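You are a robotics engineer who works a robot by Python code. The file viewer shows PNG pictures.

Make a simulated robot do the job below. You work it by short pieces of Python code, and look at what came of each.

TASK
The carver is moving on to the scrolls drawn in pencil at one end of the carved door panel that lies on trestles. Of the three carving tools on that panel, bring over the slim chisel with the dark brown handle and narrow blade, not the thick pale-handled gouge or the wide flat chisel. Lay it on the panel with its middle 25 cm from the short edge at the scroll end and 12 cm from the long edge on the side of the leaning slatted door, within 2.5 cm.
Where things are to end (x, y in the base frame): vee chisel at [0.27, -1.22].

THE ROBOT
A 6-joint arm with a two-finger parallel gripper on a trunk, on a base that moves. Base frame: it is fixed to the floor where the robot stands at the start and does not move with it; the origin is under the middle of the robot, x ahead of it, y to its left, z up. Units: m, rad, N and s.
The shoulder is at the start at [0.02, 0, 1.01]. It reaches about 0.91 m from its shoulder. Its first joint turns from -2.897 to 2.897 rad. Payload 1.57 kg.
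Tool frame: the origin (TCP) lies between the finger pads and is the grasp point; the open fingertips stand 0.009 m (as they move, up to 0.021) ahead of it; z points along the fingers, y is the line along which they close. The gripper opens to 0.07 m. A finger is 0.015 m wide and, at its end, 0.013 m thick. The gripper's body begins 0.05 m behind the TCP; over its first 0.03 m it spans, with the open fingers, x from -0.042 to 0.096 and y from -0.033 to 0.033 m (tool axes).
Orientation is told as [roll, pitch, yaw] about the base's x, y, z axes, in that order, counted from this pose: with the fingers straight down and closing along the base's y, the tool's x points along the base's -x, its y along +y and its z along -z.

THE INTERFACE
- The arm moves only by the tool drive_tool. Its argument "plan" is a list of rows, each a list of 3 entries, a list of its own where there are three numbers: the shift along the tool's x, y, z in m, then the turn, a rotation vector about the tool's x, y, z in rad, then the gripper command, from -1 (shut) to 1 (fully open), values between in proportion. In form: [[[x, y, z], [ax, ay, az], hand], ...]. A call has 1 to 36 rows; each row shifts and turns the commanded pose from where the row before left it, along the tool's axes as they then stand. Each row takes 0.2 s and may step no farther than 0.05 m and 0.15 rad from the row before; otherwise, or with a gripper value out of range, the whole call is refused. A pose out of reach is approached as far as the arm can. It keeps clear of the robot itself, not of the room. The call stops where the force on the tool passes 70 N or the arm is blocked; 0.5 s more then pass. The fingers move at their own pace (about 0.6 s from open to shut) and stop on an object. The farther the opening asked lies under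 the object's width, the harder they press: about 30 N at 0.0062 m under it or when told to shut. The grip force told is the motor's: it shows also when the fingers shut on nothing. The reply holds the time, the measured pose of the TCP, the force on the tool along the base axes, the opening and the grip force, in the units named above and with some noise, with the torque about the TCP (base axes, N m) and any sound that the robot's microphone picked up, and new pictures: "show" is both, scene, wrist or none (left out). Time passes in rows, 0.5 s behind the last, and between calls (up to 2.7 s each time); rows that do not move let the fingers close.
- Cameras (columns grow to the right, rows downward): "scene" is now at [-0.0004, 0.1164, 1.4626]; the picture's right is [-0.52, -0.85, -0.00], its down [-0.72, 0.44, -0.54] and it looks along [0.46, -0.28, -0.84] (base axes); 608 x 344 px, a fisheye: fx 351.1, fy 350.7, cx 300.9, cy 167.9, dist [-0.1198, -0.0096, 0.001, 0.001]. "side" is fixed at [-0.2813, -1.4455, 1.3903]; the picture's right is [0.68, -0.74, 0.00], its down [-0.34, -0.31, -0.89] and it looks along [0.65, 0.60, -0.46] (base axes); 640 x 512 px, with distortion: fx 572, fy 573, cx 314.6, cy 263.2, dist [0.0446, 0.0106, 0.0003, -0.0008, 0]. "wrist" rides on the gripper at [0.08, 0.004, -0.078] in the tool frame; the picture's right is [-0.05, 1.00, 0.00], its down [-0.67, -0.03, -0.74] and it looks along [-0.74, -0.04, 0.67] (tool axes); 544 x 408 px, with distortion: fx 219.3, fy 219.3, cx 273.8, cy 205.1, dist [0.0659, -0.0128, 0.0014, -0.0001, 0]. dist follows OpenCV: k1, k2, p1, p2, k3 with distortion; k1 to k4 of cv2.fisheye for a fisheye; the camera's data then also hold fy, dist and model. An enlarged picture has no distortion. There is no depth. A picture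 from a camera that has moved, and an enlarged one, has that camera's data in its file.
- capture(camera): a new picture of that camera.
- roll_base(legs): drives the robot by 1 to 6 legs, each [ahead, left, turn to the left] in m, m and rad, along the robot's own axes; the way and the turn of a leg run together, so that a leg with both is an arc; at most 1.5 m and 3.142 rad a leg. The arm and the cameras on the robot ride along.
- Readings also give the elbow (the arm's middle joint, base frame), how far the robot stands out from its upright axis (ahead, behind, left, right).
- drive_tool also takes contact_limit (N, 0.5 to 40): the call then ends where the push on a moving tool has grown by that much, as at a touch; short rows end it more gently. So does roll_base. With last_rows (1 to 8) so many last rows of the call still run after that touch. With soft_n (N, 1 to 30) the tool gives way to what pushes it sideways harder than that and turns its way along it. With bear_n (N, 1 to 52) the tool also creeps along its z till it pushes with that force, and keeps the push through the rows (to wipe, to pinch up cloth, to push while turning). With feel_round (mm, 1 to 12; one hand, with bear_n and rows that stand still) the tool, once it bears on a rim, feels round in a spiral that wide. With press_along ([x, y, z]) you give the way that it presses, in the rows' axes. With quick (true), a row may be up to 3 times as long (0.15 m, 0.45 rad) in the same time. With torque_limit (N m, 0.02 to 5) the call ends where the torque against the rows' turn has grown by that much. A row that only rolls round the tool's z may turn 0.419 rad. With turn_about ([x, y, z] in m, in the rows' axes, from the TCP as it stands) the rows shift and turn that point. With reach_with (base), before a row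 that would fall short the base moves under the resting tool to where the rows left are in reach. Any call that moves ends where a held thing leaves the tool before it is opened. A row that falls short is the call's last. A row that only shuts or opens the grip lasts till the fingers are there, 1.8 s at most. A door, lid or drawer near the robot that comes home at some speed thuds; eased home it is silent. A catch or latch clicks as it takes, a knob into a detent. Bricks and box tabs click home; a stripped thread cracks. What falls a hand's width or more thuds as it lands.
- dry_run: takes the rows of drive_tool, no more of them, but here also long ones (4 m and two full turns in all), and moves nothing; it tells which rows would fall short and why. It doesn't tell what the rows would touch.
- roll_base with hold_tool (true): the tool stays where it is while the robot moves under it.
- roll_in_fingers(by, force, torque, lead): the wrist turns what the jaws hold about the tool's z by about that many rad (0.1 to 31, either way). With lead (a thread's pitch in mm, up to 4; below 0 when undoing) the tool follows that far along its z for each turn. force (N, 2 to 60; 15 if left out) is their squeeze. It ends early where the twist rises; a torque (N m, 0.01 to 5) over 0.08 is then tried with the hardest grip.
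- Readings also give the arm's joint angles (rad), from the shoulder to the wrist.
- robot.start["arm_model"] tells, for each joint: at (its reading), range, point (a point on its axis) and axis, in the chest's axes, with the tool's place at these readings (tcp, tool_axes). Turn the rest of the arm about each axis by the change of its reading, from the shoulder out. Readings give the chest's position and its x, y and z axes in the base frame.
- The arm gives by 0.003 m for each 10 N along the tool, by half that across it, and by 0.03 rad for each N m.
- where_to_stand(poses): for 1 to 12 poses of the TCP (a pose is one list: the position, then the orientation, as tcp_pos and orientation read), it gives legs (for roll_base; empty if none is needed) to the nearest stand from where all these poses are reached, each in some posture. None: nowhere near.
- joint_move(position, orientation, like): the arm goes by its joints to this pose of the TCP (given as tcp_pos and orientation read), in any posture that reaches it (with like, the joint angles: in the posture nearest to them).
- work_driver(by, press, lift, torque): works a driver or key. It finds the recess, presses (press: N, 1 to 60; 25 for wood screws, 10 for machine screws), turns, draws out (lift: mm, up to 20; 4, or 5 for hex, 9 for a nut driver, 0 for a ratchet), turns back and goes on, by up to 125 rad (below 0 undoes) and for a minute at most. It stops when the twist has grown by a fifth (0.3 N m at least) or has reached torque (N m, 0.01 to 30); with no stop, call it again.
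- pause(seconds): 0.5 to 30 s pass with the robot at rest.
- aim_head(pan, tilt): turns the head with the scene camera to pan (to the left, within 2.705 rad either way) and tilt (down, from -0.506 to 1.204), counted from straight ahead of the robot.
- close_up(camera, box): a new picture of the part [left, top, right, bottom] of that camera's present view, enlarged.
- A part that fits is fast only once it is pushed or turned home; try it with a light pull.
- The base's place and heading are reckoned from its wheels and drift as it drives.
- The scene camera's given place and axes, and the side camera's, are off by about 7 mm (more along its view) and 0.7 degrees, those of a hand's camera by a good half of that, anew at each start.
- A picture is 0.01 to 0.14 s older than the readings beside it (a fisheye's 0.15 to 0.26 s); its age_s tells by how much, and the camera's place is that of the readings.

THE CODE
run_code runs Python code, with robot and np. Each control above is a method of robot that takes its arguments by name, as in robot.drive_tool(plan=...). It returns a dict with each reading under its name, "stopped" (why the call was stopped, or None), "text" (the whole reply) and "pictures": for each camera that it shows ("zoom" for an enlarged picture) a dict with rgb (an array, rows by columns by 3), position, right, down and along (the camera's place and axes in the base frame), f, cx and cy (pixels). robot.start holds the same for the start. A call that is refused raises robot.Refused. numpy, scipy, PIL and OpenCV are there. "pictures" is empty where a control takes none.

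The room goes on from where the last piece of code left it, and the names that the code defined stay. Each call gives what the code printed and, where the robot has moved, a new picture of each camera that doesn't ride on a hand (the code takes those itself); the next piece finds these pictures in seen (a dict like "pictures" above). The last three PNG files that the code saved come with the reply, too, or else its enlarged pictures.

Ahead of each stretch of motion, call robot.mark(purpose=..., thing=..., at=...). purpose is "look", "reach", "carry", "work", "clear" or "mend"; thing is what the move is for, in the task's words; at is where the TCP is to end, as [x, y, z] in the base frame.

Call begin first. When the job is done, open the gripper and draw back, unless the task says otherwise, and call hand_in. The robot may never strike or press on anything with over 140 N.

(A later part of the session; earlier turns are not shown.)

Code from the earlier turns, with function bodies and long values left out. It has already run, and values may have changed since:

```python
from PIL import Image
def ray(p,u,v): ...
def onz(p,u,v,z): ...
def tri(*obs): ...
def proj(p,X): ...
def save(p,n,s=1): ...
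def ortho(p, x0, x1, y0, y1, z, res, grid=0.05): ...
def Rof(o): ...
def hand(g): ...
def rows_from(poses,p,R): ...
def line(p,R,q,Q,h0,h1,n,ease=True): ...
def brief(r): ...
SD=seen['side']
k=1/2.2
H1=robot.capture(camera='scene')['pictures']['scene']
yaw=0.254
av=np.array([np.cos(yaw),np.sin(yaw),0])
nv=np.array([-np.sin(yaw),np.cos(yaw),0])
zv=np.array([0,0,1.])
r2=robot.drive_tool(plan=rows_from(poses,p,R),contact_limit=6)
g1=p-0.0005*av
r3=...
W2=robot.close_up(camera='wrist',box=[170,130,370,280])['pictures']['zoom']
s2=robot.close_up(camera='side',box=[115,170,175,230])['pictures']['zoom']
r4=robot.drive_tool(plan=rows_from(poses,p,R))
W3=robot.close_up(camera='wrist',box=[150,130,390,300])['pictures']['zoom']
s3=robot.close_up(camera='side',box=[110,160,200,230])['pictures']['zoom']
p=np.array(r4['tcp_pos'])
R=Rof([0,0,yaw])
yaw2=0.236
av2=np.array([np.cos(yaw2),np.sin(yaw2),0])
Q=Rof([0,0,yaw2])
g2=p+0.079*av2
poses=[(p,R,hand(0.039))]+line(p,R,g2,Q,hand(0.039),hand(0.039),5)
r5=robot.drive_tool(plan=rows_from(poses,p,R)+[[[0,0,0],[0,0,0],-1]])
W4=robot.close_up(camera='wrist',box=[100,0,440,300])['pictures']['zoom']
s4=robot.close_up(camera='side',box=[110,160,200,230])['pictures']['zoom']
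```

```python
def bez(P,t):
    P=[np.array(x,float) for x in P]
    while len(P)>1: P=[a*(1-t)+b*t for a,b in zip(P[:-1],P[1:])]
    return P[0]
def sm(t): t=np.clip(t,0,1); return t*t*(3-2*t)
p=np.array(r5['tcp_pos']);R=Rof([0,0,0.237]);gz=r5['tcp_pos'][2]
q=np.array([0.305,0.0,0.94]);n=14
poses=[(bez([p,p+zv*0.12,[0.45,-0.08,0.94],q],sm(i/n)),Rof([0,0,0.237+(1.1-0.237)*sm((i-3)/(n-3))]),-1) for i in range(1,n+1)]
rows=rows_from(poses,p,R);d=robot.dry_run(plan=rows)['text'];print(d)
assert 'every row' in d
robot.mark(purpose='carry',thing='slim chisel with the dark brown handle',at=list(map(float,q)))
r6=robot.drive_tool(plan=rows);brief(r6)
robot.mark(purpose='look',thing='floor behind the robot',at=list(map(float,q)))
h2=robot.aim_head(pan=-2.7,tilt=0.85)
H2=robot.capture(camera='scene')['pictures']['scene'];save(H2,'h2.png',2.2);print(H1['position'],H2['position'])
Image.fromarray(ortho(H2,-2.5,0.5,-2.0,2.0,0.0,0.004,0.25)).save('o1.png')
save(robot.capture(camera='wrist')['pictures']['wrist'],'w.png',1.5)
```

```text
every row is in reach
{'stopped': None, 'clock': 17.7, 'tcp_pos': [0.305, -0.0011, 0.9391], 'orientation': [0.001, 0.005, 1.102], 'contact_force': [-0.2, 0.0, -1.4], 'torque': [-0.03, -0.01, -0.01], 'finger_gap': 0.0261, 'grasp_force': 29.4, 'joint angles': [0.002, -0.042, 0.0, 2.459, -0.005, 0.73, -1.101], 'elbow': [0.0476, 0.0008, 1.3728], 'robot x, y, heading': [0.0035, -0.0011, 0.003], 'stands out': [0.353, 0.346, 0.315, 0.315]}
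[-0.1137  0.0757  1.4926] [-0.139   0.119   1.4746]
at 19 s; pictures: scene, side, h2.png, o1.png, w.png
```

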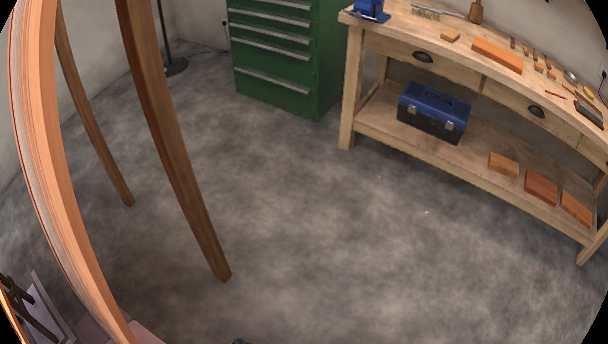

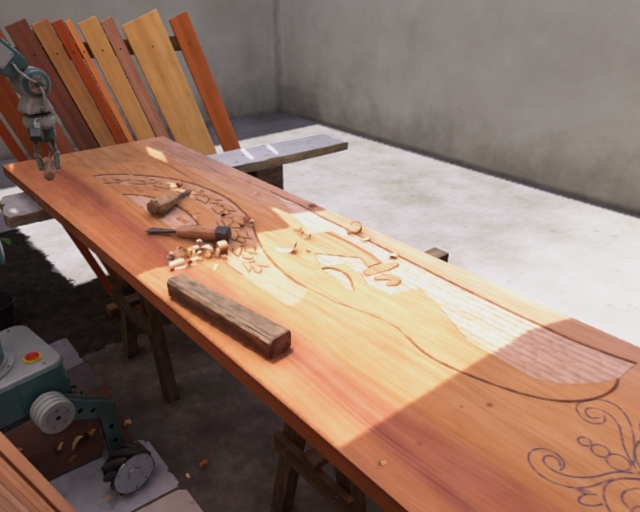

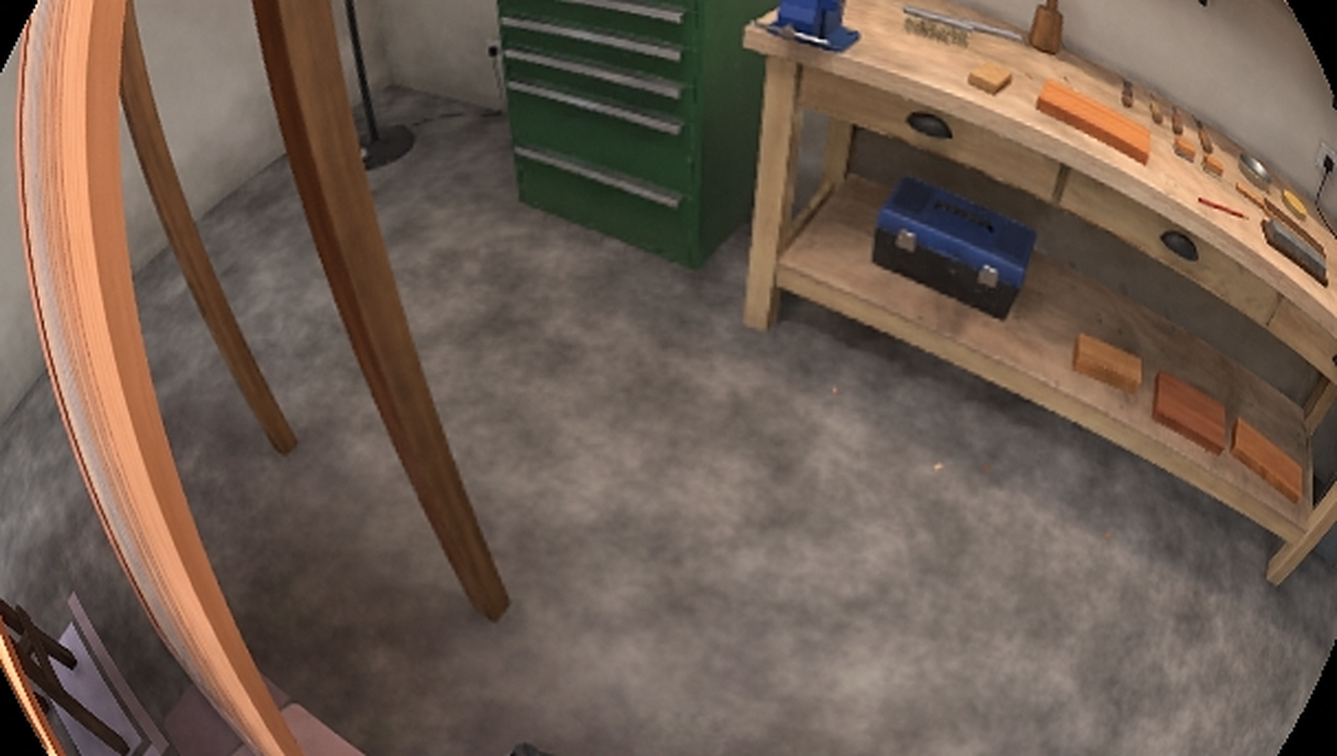

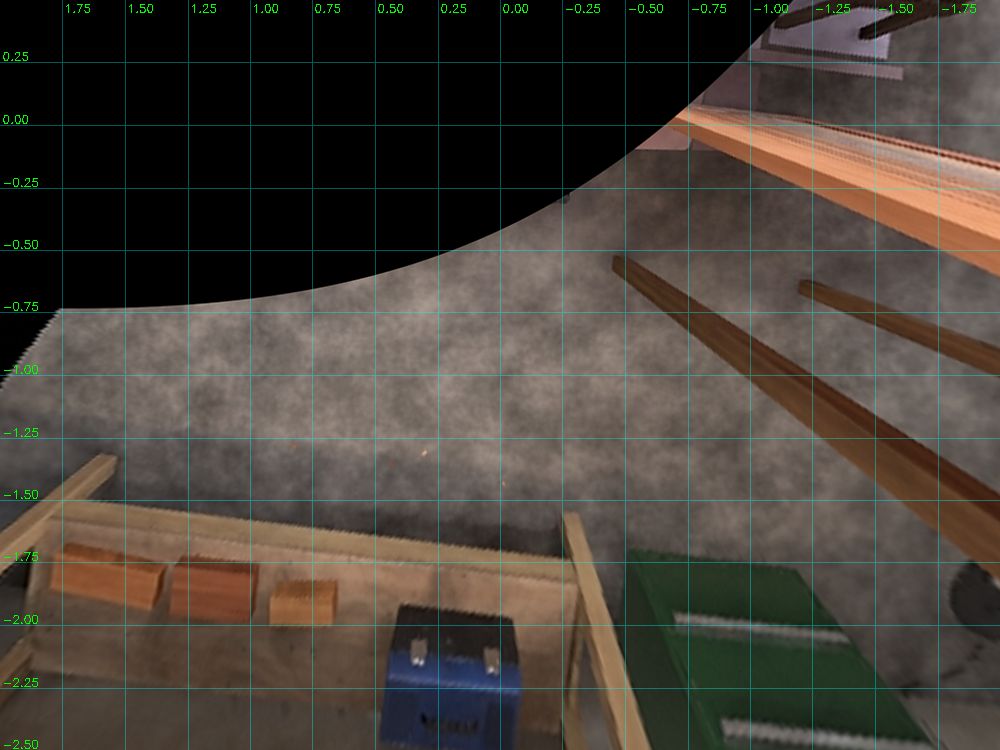

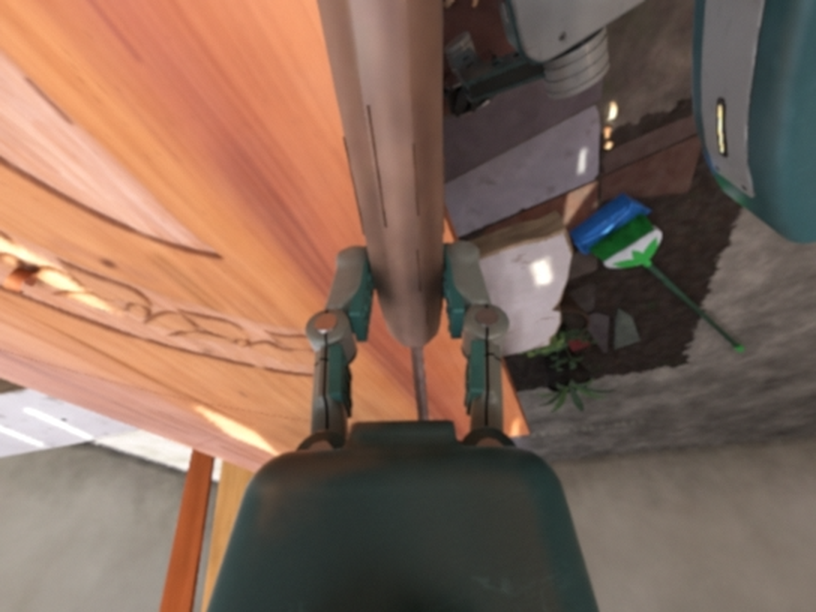

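```python
th=-0.125;E=np.array([[np.cos(th),np.sin(th)],[-np.sin(th),np.cos(th)]])
def uv(X): return E@np.array(X)[:2]
for n,(u,v,z) in dict(prop1=(500,618,0),prop1b=(511,603,0),prop2=(287,456,0),prop2b=(298,441,0),leg=(745,325,0),leg2=(1272,584,0),top=(745,25,.88),top2=(1040,128,.88),top3=(1300,292,.88),vice=(790,38,.93),cab=(695,268,0),cab2=(520,201,0),wall=(200,215,0),wall2=(20,400,0),fan=(375,168,0)).items():
    X=onz(H2,u*k,v*k,z);print(n,X,uv(X))
for z in (.8,.85,.9,.95): print(z,uv(onz(H2,768*k,57*k,z)))
Wc=robot.capture(camera='wrist')['pictures']['wrist']
for u,v in [(575,235),(628,196),(742,348)]: print('broom',onz(Wc,u/1.5,v/1.5,0.03))
```

```text
prop1 [-0.5359 -0.4466  0.    ] [-0.476  -0.5099]
prop1b [-0.5785 -0.4437  0.    ] [-0.5186 -0.5123]
prop2 [-0.6211 -1.1889 -0.    ] [-0.468 -1.257]
prop2b [-0.675  -1.1914 -0.    ] [-0.5212 -1.2663]
leg [-1.5462 -0.3021  0.    ] [-1.4965 -0.4926]
leg2 [-1.3124  1.5725  0.    ] [-1.4982  1.3966]
top [-1.5164 -0.3488  0.88  ] [-1.4611 -0.5351]
top2 [-1.4357  0.2688  0.88  ] [-1.458   0.0877]
top3 [-1.3202  0.9316  0.88  ] [-1.426   0.7597]
vice [-1.3842 -0.217   0.93  ] [-1.3463 -0.3879]
cab [-1.7015 -0.5171  0.    ] [-1.6238 -0.7252]
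cab2 [-1.7754 -1.1755  0.    ] [-1.615  -1.3876]
wall [-1.2615 -2.4966  0.    ] [-0.9404 -2.6344]
wall2 [-0.0856 -2.651   0.    ] [ 0.2455 -2.641 ]
fan [-1.7605 -1.8503  0.    ] [-1.516  -2.0553]
0.8 [-1.499  -0.4963]
0.85 [-1.3992 -0.4521]
0.9 [-1.2994 -0.4078]
0.95 [-1.1997 -0.3636]
broom [0.1109 0.8331 0.03  ]
broom [-0.0566  0.7608  0.03  ]
broom [-0.4506  1.9337  0.03  ]
at 19 s; pictures: none, as the robot has not moved
```

```python
def leg(pose,goal):
    x,y,h=pose;dth=goal[2]-h
    d=np.array([[np.cos(h),np.sin(h)],[-np.sin(h),np.cos(h)]])@(np.array(goal[:2])-[x,y])
    if abs(dth)>1e-4:
        a,b=np.sin(dth)/dth,(1-np.cos(dth))/dth
        d=np.linalg.solve([[a,-b],[b,a]],d)
    return [float(d[0]),float(d[1]),float(dth)]
def goal(u,v,h): return list(E.T@[u,v])+[h+th]
L=leg(h2['robot x, y, heading'],goal(-1.01,-0.05,0));print(L)
robot.mark(purpose='carry',thing='slim chisel with the dark brown handle',at=[0.266,-1.252,0.827])
b1=robot.roll_base(legs=[L]);brief(b1)
H3=robot.capture(camera='scene')['pictures']['scene'];save(H3,'h.png',2.2)
Image.fromarray(ortho(H3,-2.5,0.5,-3.0,1.0,0.0,0.004,0.25)).save('o1.png')
```

```text
[-1.0153836171245056, 0.015593475947157999, -0.128]
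{'stopped': None, 'clock': 24.3, 'tcp_pos': [-0.7179, 0.0532, 0.939], 'orientation': [0.002, 0.006, 0.988], 'contact_force': [-0.6, -0.3, -1.1], 'torque': [0.01, 0.0, 0.0], 'finger_gap': 0.0261, 'grasp_force': 30.0, 'joint angles': [0.0, -0.047, 0.0, 2.463, -0.007, 0.731, -1.1], 'elbow': [-0.9854, 0.0844, 1.3739], 'robot x, y, heading': [-1.0277, 0.0895, -0.119], 'stands out': [0.357, 0.357, 0.314, 0.315]}
at 24 s; pictures: scene, side, h.png, o1.png
```

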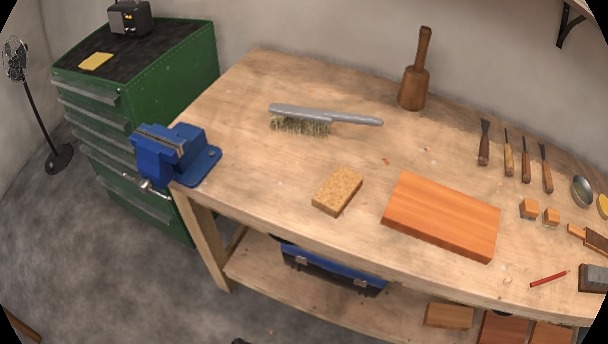

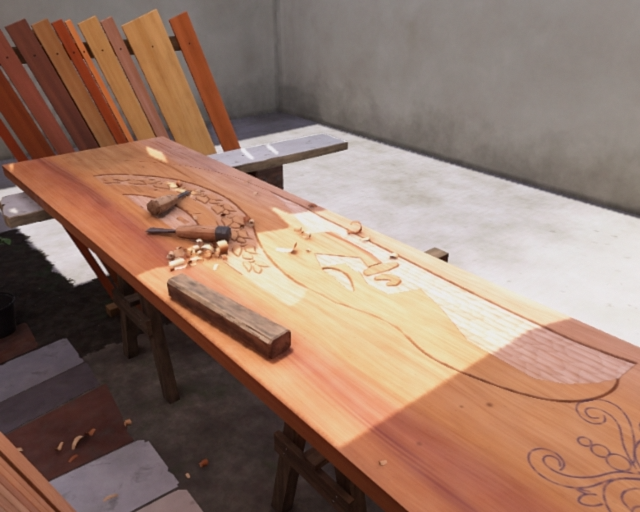

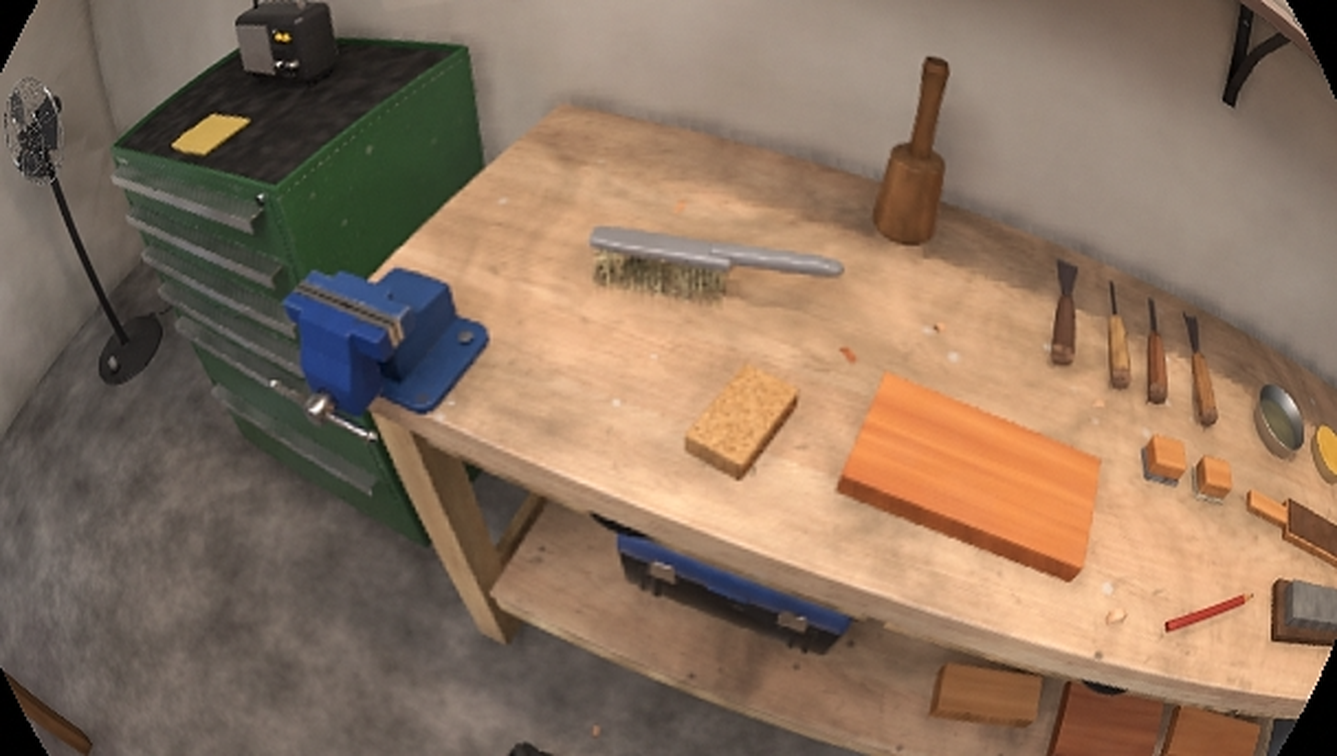

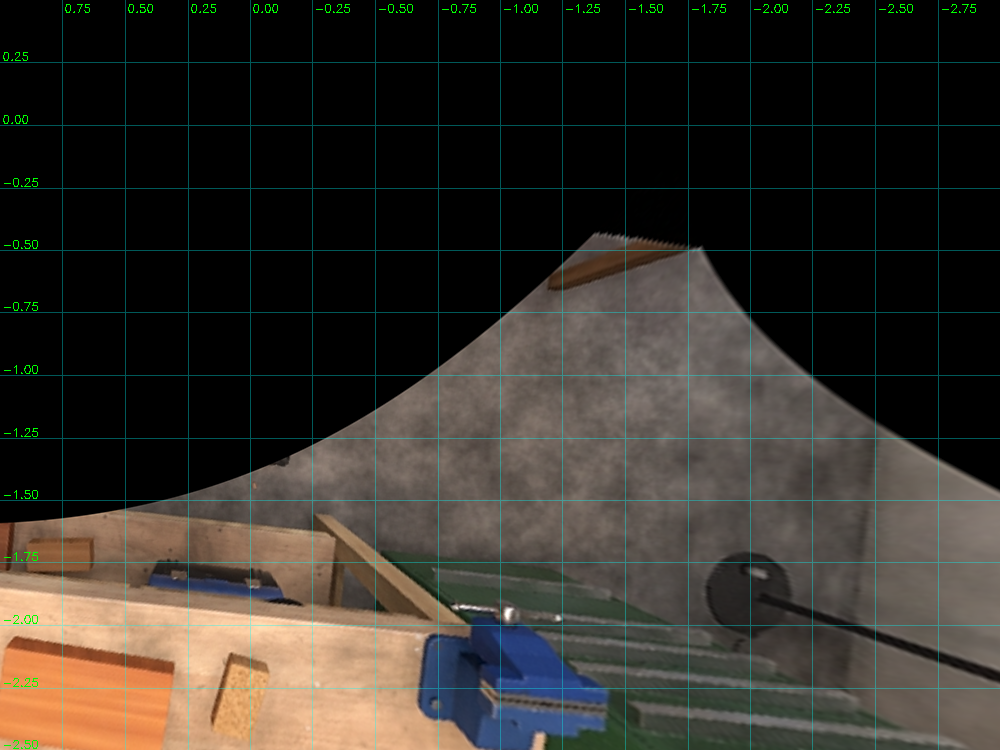

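```python
X,e=tri((H2,789*k,36*k),(H3,318*k,406*k));print('vice',X,uv(X),e)
print('leg',uv(onz(H3,508*k,645*k,0)),uv(onz(H2,768*k,331*k,0)))
P0=b1['robot x, y, heading'];print(uv(P0))
assert uv(X)[0]<-1.3
G=goal(-1.01,-1.80,0);M=list((np.array(goal(-1.01,-0.04,0))+G)/2)
legs=[leg(P0,M),leg(M,G)];print(legs)
robot.mark(purpose='carry',thing='slim chisel with the dark brown handle',at=[0.266,-1.252,0.827])
b2=robot.roll_base(legs=legs);brief(b2)
if b2['stopped'] is None:
    robot.mark(purpose='look',thing='scroll end of the door panel',at=list(b2['tcp_pos']))
    b2=robot.aim_head(pan=0.3,tilt=0.8)
H4=robot.capture(camera='scene')['pictures']['scene'];save(H4,'h.png',2.2)
Image.fromarray(ortho(H4,-1.2,1.2,-3.0,-0.5,0.0,0.003,0.25)).save('o1.png')
Wc=robot.capture(camera='wrist')['pictures']['wrist'];save(Wc,'w.png',1.5)
```

```text
vice [-1.4472 -0.2424  0.9126] [-1.4057 -0.421 ] [0.00871141538202349, 0.00871141538202368]
leg [-1.5112 -0.4436] [-1.5104 -0.4294]
[-1.0308 -0.0393]
[[0.01819784832657459, -0.8807333454887869, -0.006000000000000005], [7.48506704727386e-18, -0.8799999999999998, 0.0]]
{'stopped': None, 'clock': 33.1, 'tcp_pos': [-0.9122, -1.7167, 0.9393], 'orientation': [0.005, 0.006, 0.994], 'contact_force': [0.8, -0.5, -0.7], 'torque': [0.0, -0.02, 0.0], 'finger_gap': 0.0261, 'grasp_force': 29.9, 'joint angles': [-0.002, -0.047, 0.0, 2.463, -0.007, 0.731, -1.096], 'elbow': [-1.1754, -1.6861, 1.3767], 'robot x, y, heading': [-1.2161, -1.6787, -0.111], 'stands out': [0.358, 0.357, 0.328, 0.332]}
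at 36 s; pictures: scene, side, h.png, o1.png, w.png
```

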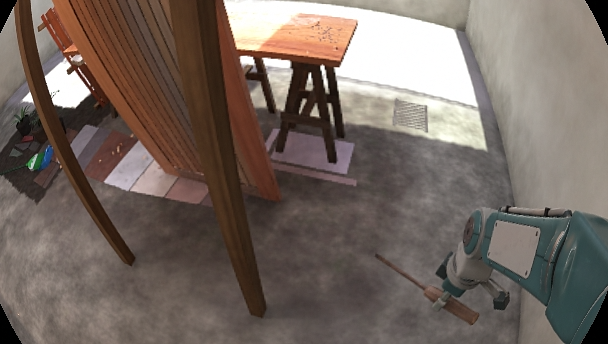

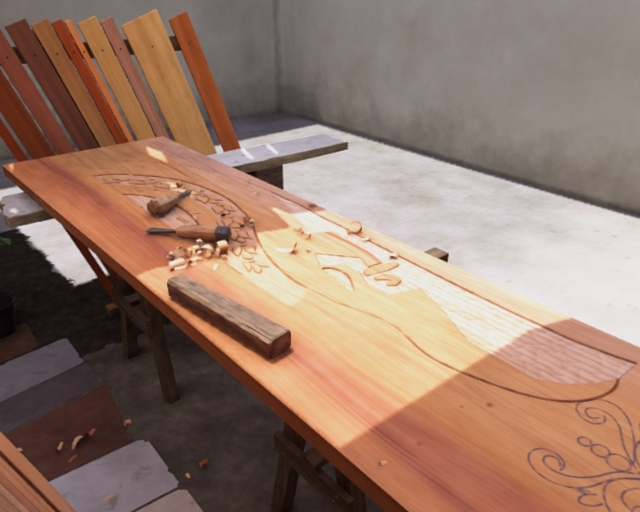

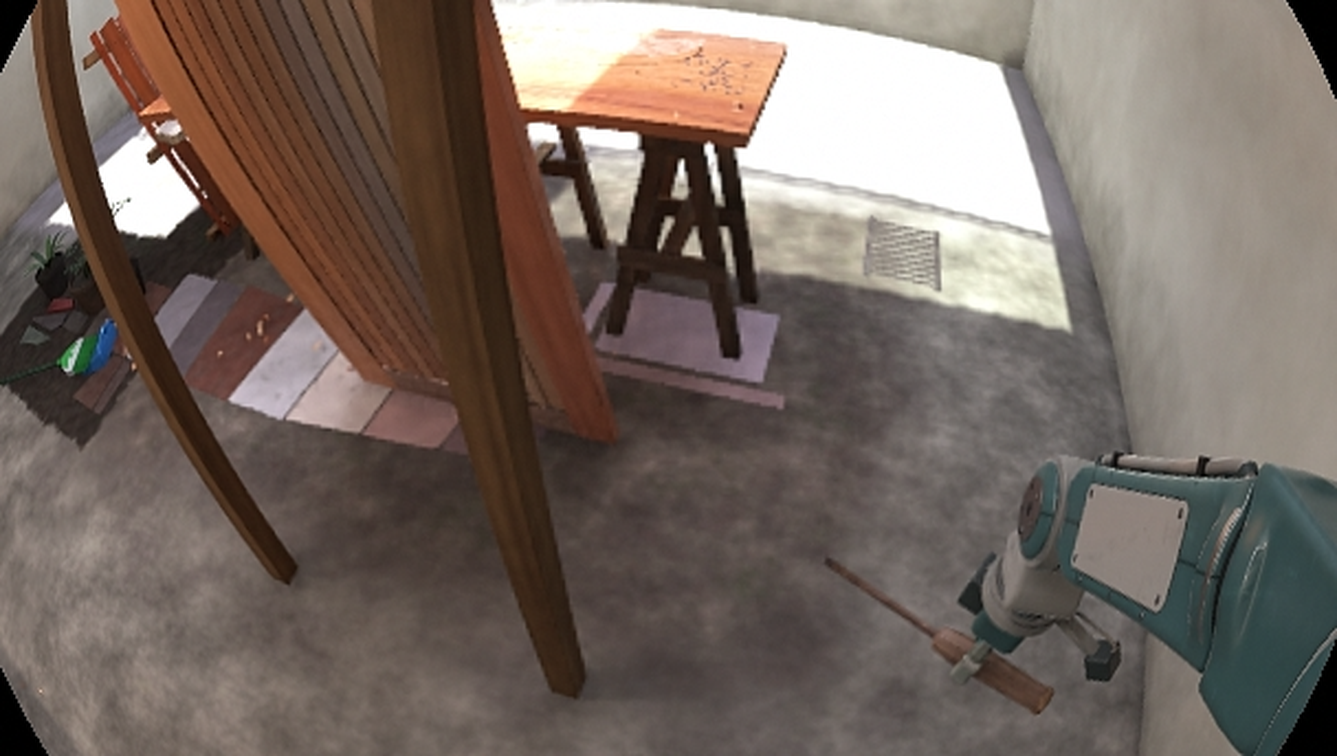

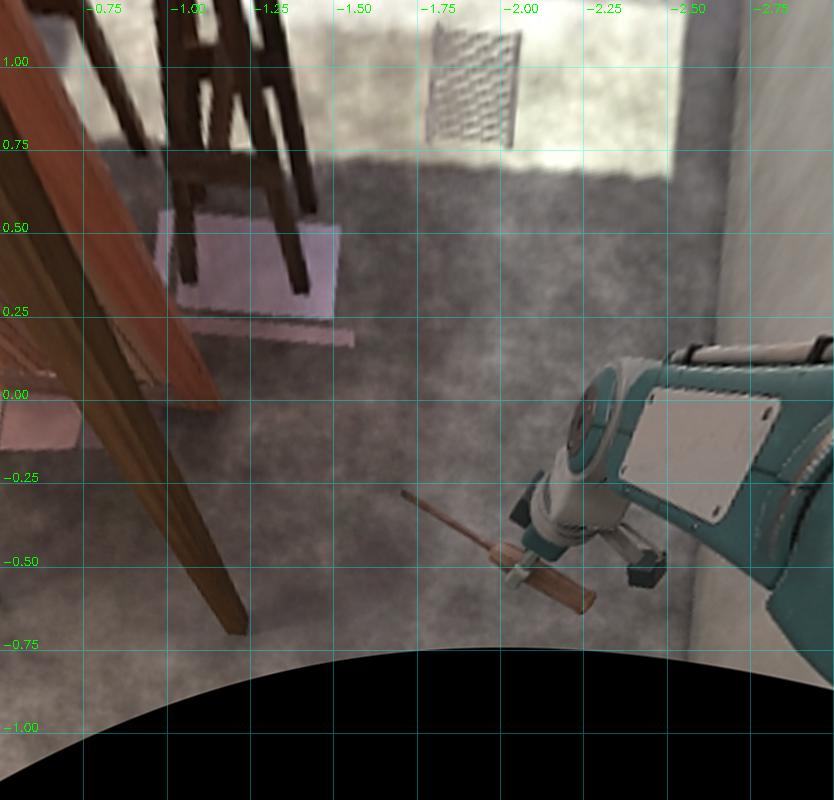

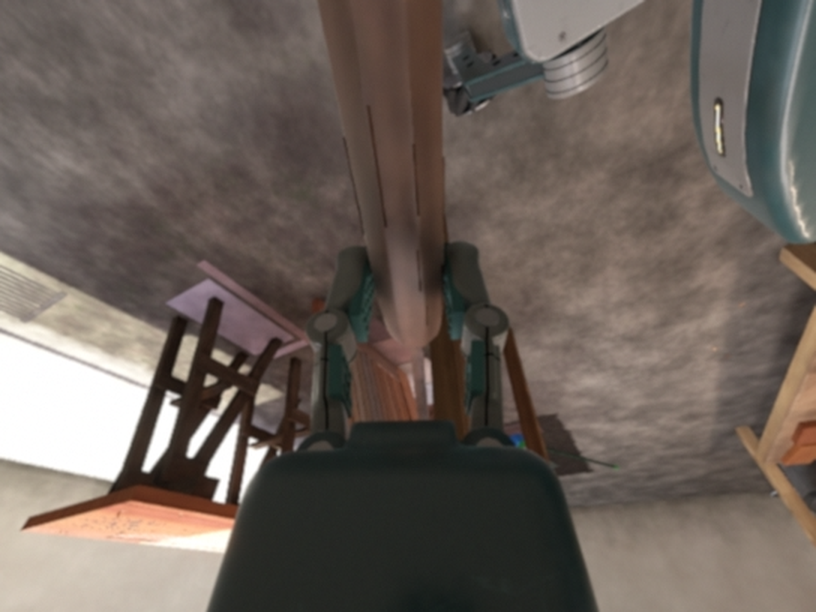

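```python
obs={n:onz(H4,u*k,v*k,0)[:2] for n,(u,v) in dict(prop=(578,698),propb=(586,680),door=(617,443),trestle=(740,358),strip=(784,409)).items()}
print({n:uv(o) for n,o in obs.items()})
P0=b2['robot x, y, heading']
def clear(P0,L):
    out={n:9 for n in obs};x,y,h=P0
    for i in range(200):
        h+=L[2]/400;x+=(np.cos(h)*L[0]-np.sin(h)*L[1])/200;y+=(np.sin(h)*L[0]+np.cos(h)*L[1])/200;h+=L[2]/400
        for n,o in obs.items():
            d=np.array([[np.cos(h),np.sin(h)],[-np.sin(h),np.cos(h)]])@(o-[x,y])
            out[n]=round(min(out[n],float(np.linalg.norm(np.maximum(abs(d)-[.35,.32],0)))),3)
    return out
for g in [(0.05,-1.72,1.0),(0.05,-1.72,0.8),(0.1,-1.75,1.0),(0.12,-1.76,1.1),(0.15,-1.78,1.2),(0.15,-1.78,1.0),(0.1,-1.75,0.6)]:
    L=leg(P0,goal(*g));print(g,np.round(L,3),clear(P0,L),np.hypot(.42-g[0],-1.21-g[1])-.02)
print('panel corners',[ (onz(H4,u*k,v*k,0.802),uv(onz(H4,u*k,v*k,0.802))) for u,v in [(748,136),(785,43)]])
```

```text
{'prop': array([-0.5423, -1.3187]), 'propb': array([-0.4972, -1.3194]), 'door': array([ 0.1167, -1.1643]), 'trestle': array([ 0.4988, -1.3786]), 'strip': array([ 0.3541, -1.5332])}
(0.05, -1.72, 1.0) [ 1.003 -0.442  0.986] {'prop': 0.178, 'propb': 0.174, 'door': 0.154, 'trestle': 0.18, 'strip': 0.0} 0.6100793600809346
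(0.05, -1.72, 0.8) [ 1.026 -0.334  0.786] {'prop': 0.174, 'propb': 0.169, 'door': 0.097, 'trestle': 0.208, 'strip': 0.0} 0.6100793600809346
(0.1, -1.75, 1.0) [ 1.033 -0.494  0.986] {'prop': 0.186, 'propb': 0.186, 'door': 0.152, 'trestle': 0.178, 'strip': 0.0} 0.6076941930590086
(0.12, -1.76, 1.1) [ 1.028 -0.57   1.086] {'prop': 0.191, 'propb': 0.194, 'door': 0.179, 'trestle': 0.162, 'strip': 0.0} 0.6064982043070835
(0.15, -1.78, 1.2) [ 1.022 -0.662  1.186] {'prop': 0.198, 'propb': 0.205, 'door': 0.212, 'trestle': 0.151, 'strip': 0.0} 0.6107138812488592
(0.15, -1.78, 1.0) [ 1.063 -0.547  0.986] {'prop': 0.191, 'propb': 0.195, 'door': 0.156, 'trestle': 0.176, 'strip': 0.0} 0.6107138812488592
(0.1, -1.75, 0.6) [ 1.082 -0.272  0.586] {'prop': 0.176, 'propb': 0.174, 'door': 0.153, 'trestle': 0.189, 'strip': 0.0} 0.6076941930590086
panel corners [(array([ 0.0992, -1.4197,  0.802 ]), array([ 0.2754, -1.3963])), (array([ 0.6463, -1.4621,  0.802 ]), array([ 0.8235, -1.3701]))]
at 36 s; pictures: none, as the robot has not moved
```

```python
save(robot.close_up(camera='scene',box=[290,130,380,200])['pictures']['zoom'],'a.png',1.5)
CH=robot.close_up(camera='scene',box=[365,240,490,335])['pictures']['zoom'];save(CH,'b.png',2)
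```

```text
at 36 s; pictures: a.png, b.png
```

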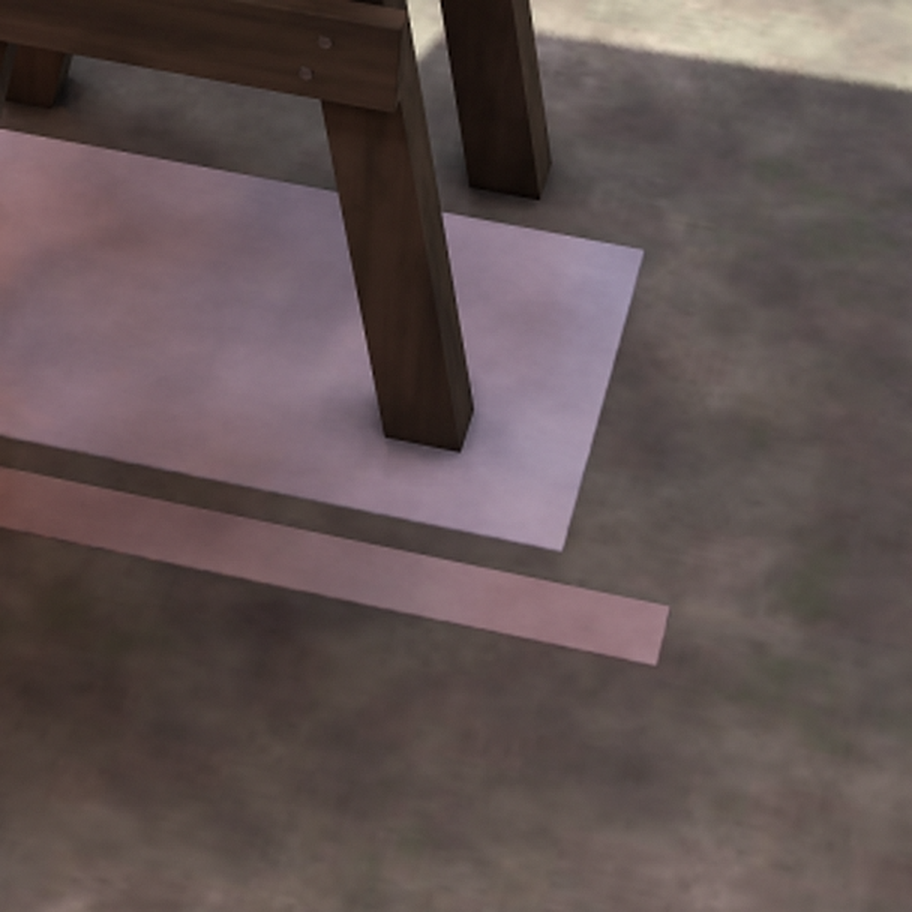

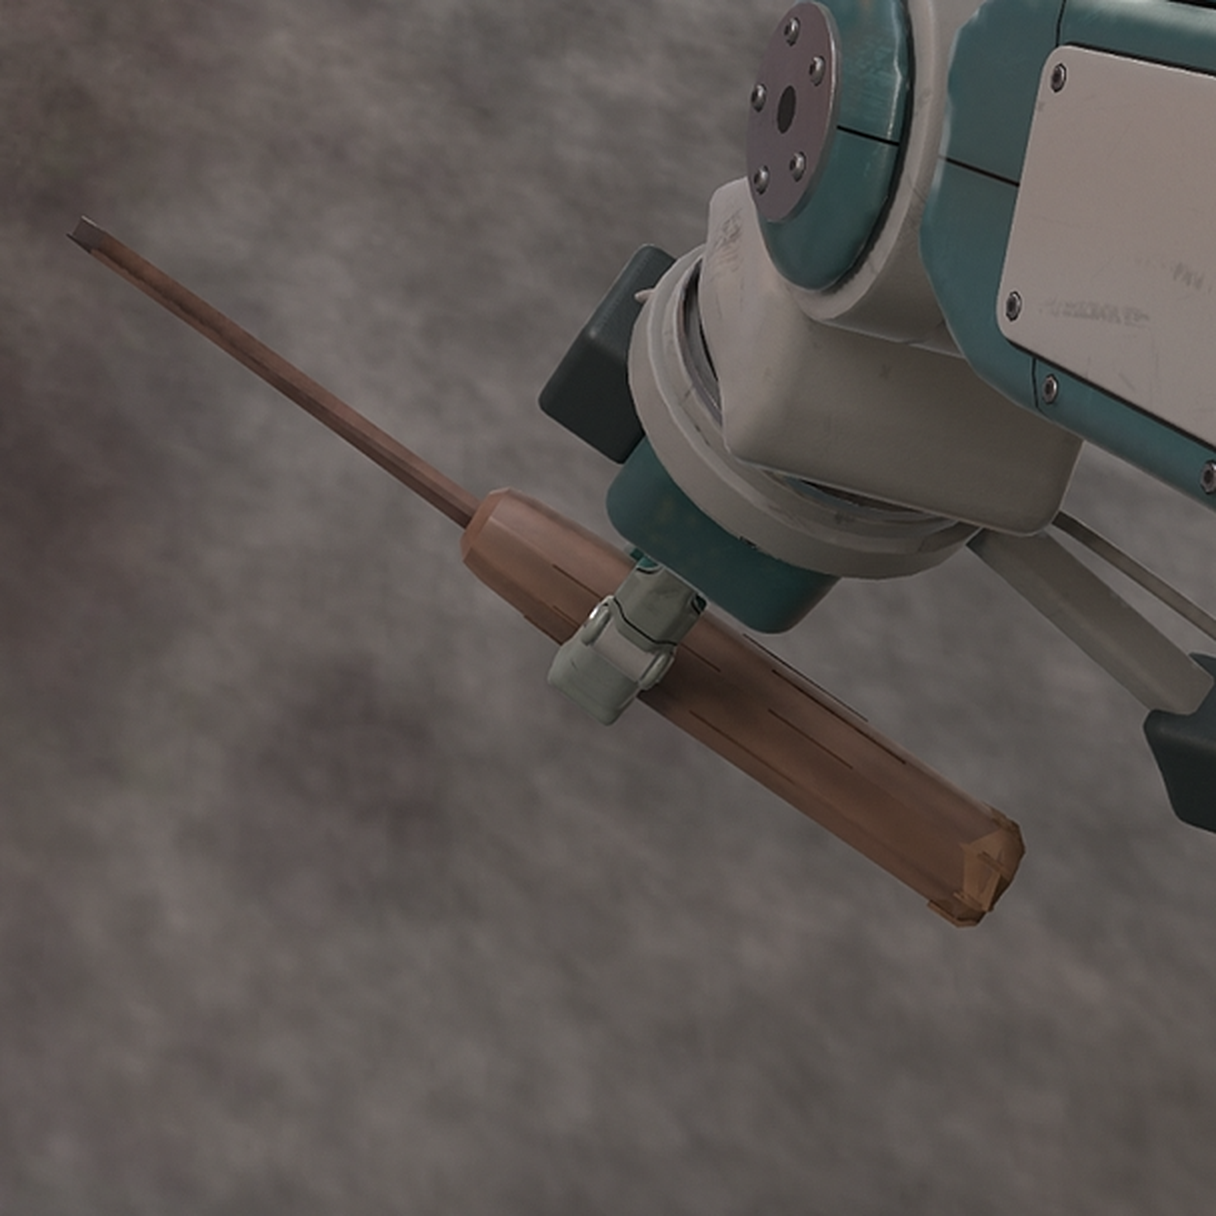

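```python
Rt=Rof(b2['orientation']);pt=np.array(b2['tcp_pos'])
for n,(u,v,dz) in dict(tip=(74,226,.008),butt=(1006,887,.011),finger=(580,702,.017)).items():
    print(n,Rt.T@(onz(CH,u/2,v/2,pt[2]-dz)-pt))
L=leg(P0,goal(0.10,-1.74,1.1))
robot.mark(purpose='carry',thing='slim chisel with the dark brown handle',at=[0.266,-1.252,0.827])
b3=robot.roll_base(legs=[L]);brief(b3)
H5=robot.capture(camera='scene')['pictures']['scene'];save(H5,'h.png',2.2)
Image.fromarray(ortho(H5,0.0,0.8,-1.6,-0.7,0.802,0.001,0.05)).save('o1.png')
W5=robot.capture(camera='wrist')['pictures']['wrist'];save(W5,'w.png',2)
```

```text
tip [-0.1517  0.0164  0.007 ]
butt [0.0948 0.0056 0.0117]
finger [0.0077 0.0318 0.0171]
{'stopped': None, 'clock': 42.0, 'tcp_pos': [0.06, -1.4858, 0.9394], 'orientation': [0.002, 0.006, 2.082], 'contact_force': [-0.5, -0.7, -0.5], 'torque': [0.0, -0.01, 0.01], 'finger_gap': 0.0261, 'grasp_force': 29.7, 'joint angles': [0.0, -0.047, 0.0, 2.463, -0.007, 0.731, -1.1], 'elbow': [-0.089, -1.7053, 1.3746], 'robot x, y, heading': [-0.1114, -1.7406, 0.982], 'stands out': [0.364, 0.364, 0.317, 0.331]}
at 42 s; pictures: scene, side, h.png, o1.png, w.png
```

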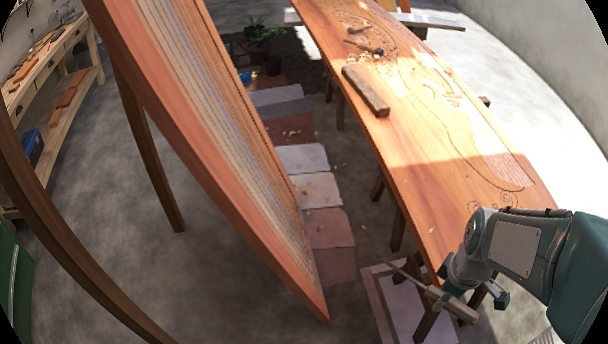

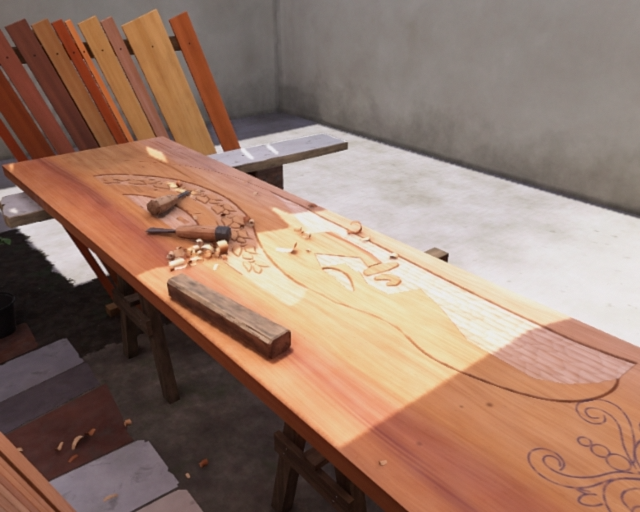

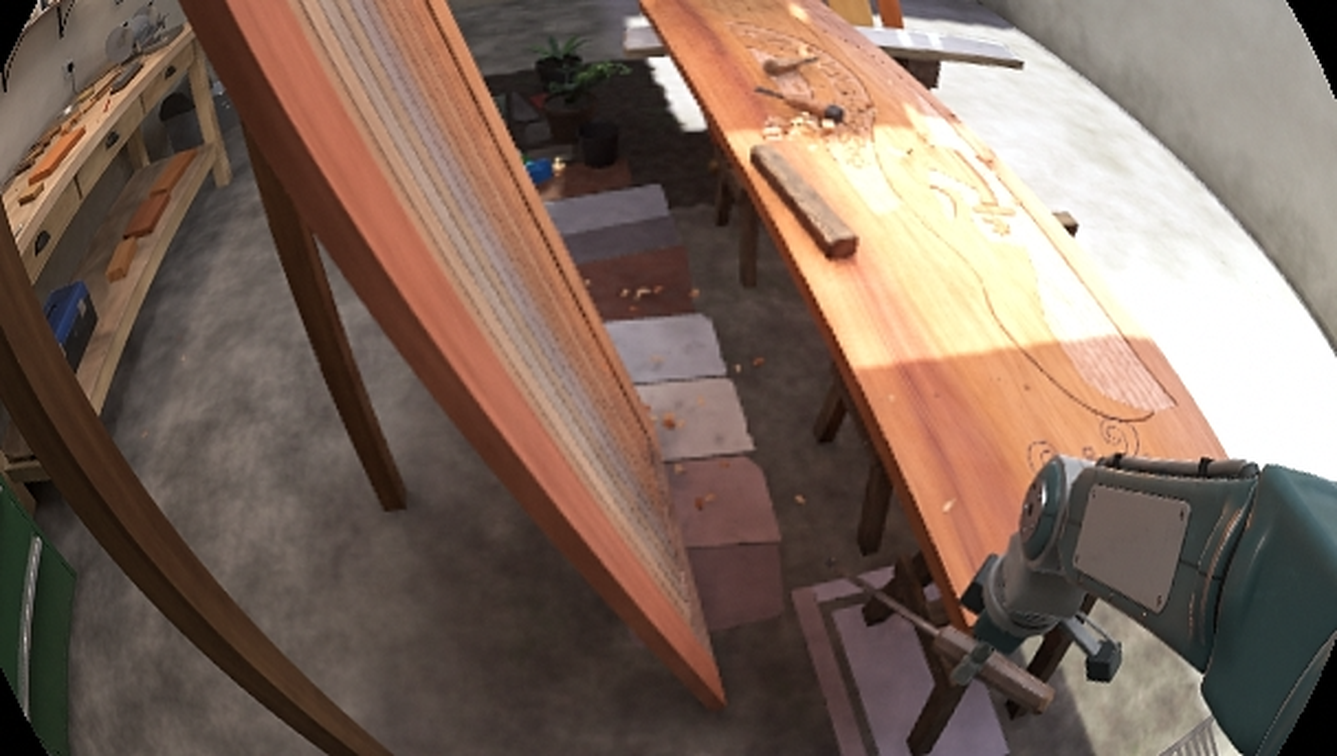

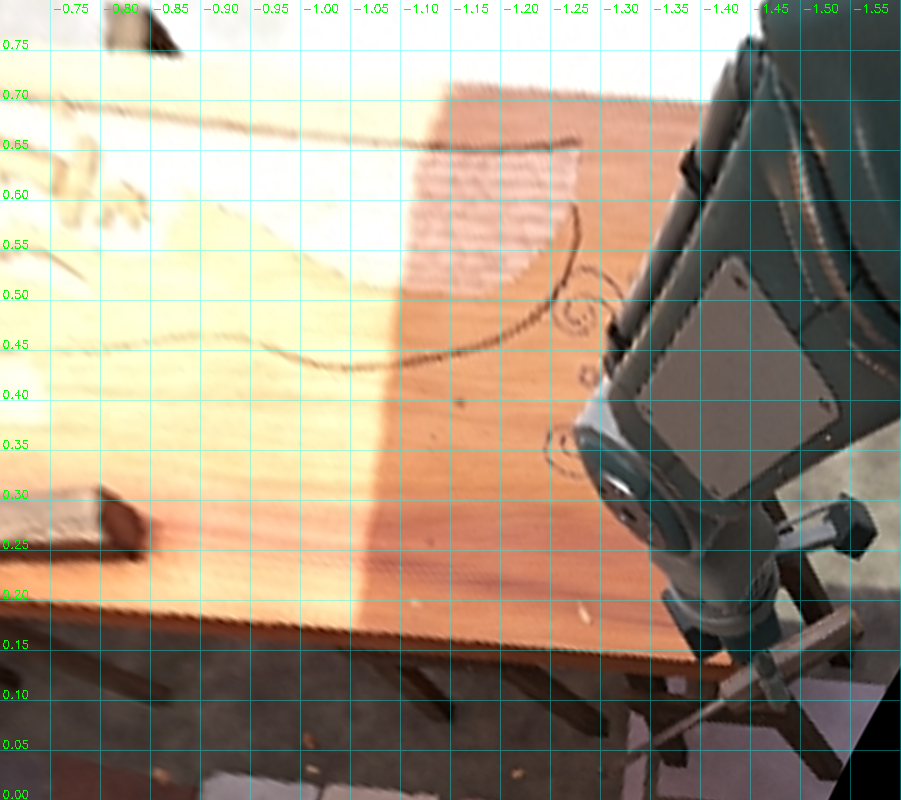

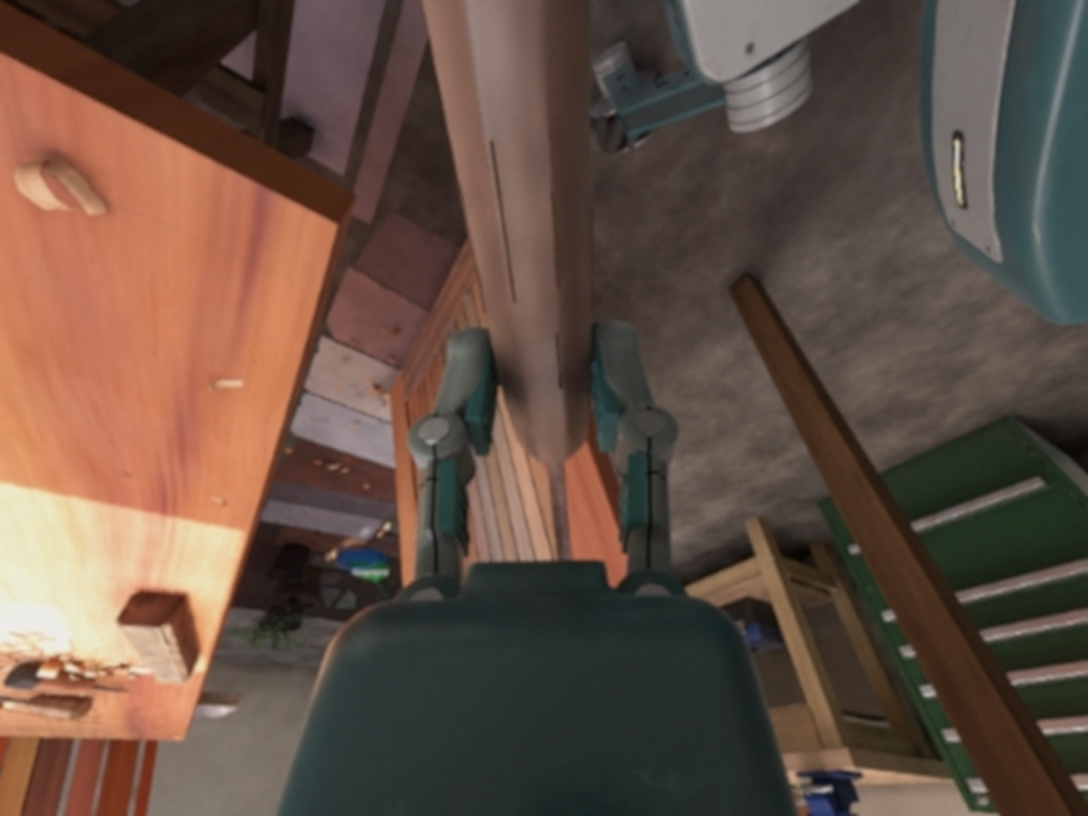

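```python
print('shaving',tri((W5,229/2,384/2),(H5,949*k,505*k)), tri((W5,218/2,500/2),(H5,892*k,397*k)), onz(SD,383,463,0.802))
for z in (0.798,0.802,0.806):
    Cn=onz(W5,338/2,223/2,z);Se=onz(W5,0,53/2,z);Le=onz(W5,246/2,531/2,z)
    ev=(Le-Cn)/np.linalg.norm(Le-Cn);eu=(Se-Cn)/np.linalg.norm(Se-Cn)
    print(z,Cn,np.arctan2(ev[1],ev[0]),np.arctan2(eu[1],eu[0]),'target',Cn+0.25*ev+0.12*np.array([ev[1],-ev[0],0]))
Hz=robot.close_up(camera='scene',box=[370,130,520,300])['pictures']['zoom']
Sz=robot.close_up(camera='side',box=[320,330,640,512])['pictures']['zoom']
Wz=robot.close_up(camera='wrist',box=[0,0,200,300])['pictures']['zoom']
for n,P in (('o1',Hz),('o2',Sz),('o3',Wz)):
    Image.fromarray(ortho(P,0.05,0.50,-1.55,-1.0,0.802,0.0006,0.05)).save(n+'.png')
```

```text
shaving (array([ 0.1847, -1.2876,  0.8113]), [0.002263949431625903, 0.0022639494316260035]) (array([ 0.1979, -1.1179,  0.8072]), [0.002247404053190648, 0.002247404053190655]) [ 0.1876 -1.1367  0.802 ]
0.798 [ 0.1424 -1.4179  0.798 ] 1.4651381360773166 -0.08954158840307841 target [ 0.2881 -1.182   0.798 ]
0.802 [ 0.1415 -1.4205  0.802 ] 1.4651381360773164 -0.08954158840308007 target [ 0.2872 -1.1845  0.802 ]
0.806 [ 0.1406 -1.423   0.806 ] 1.4651381360773166 -0.08954158840307791 target [ 0.2863 -1.187   0.806 ]
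at 42 s; pictures: o1.png, o2.png, o3.png
```

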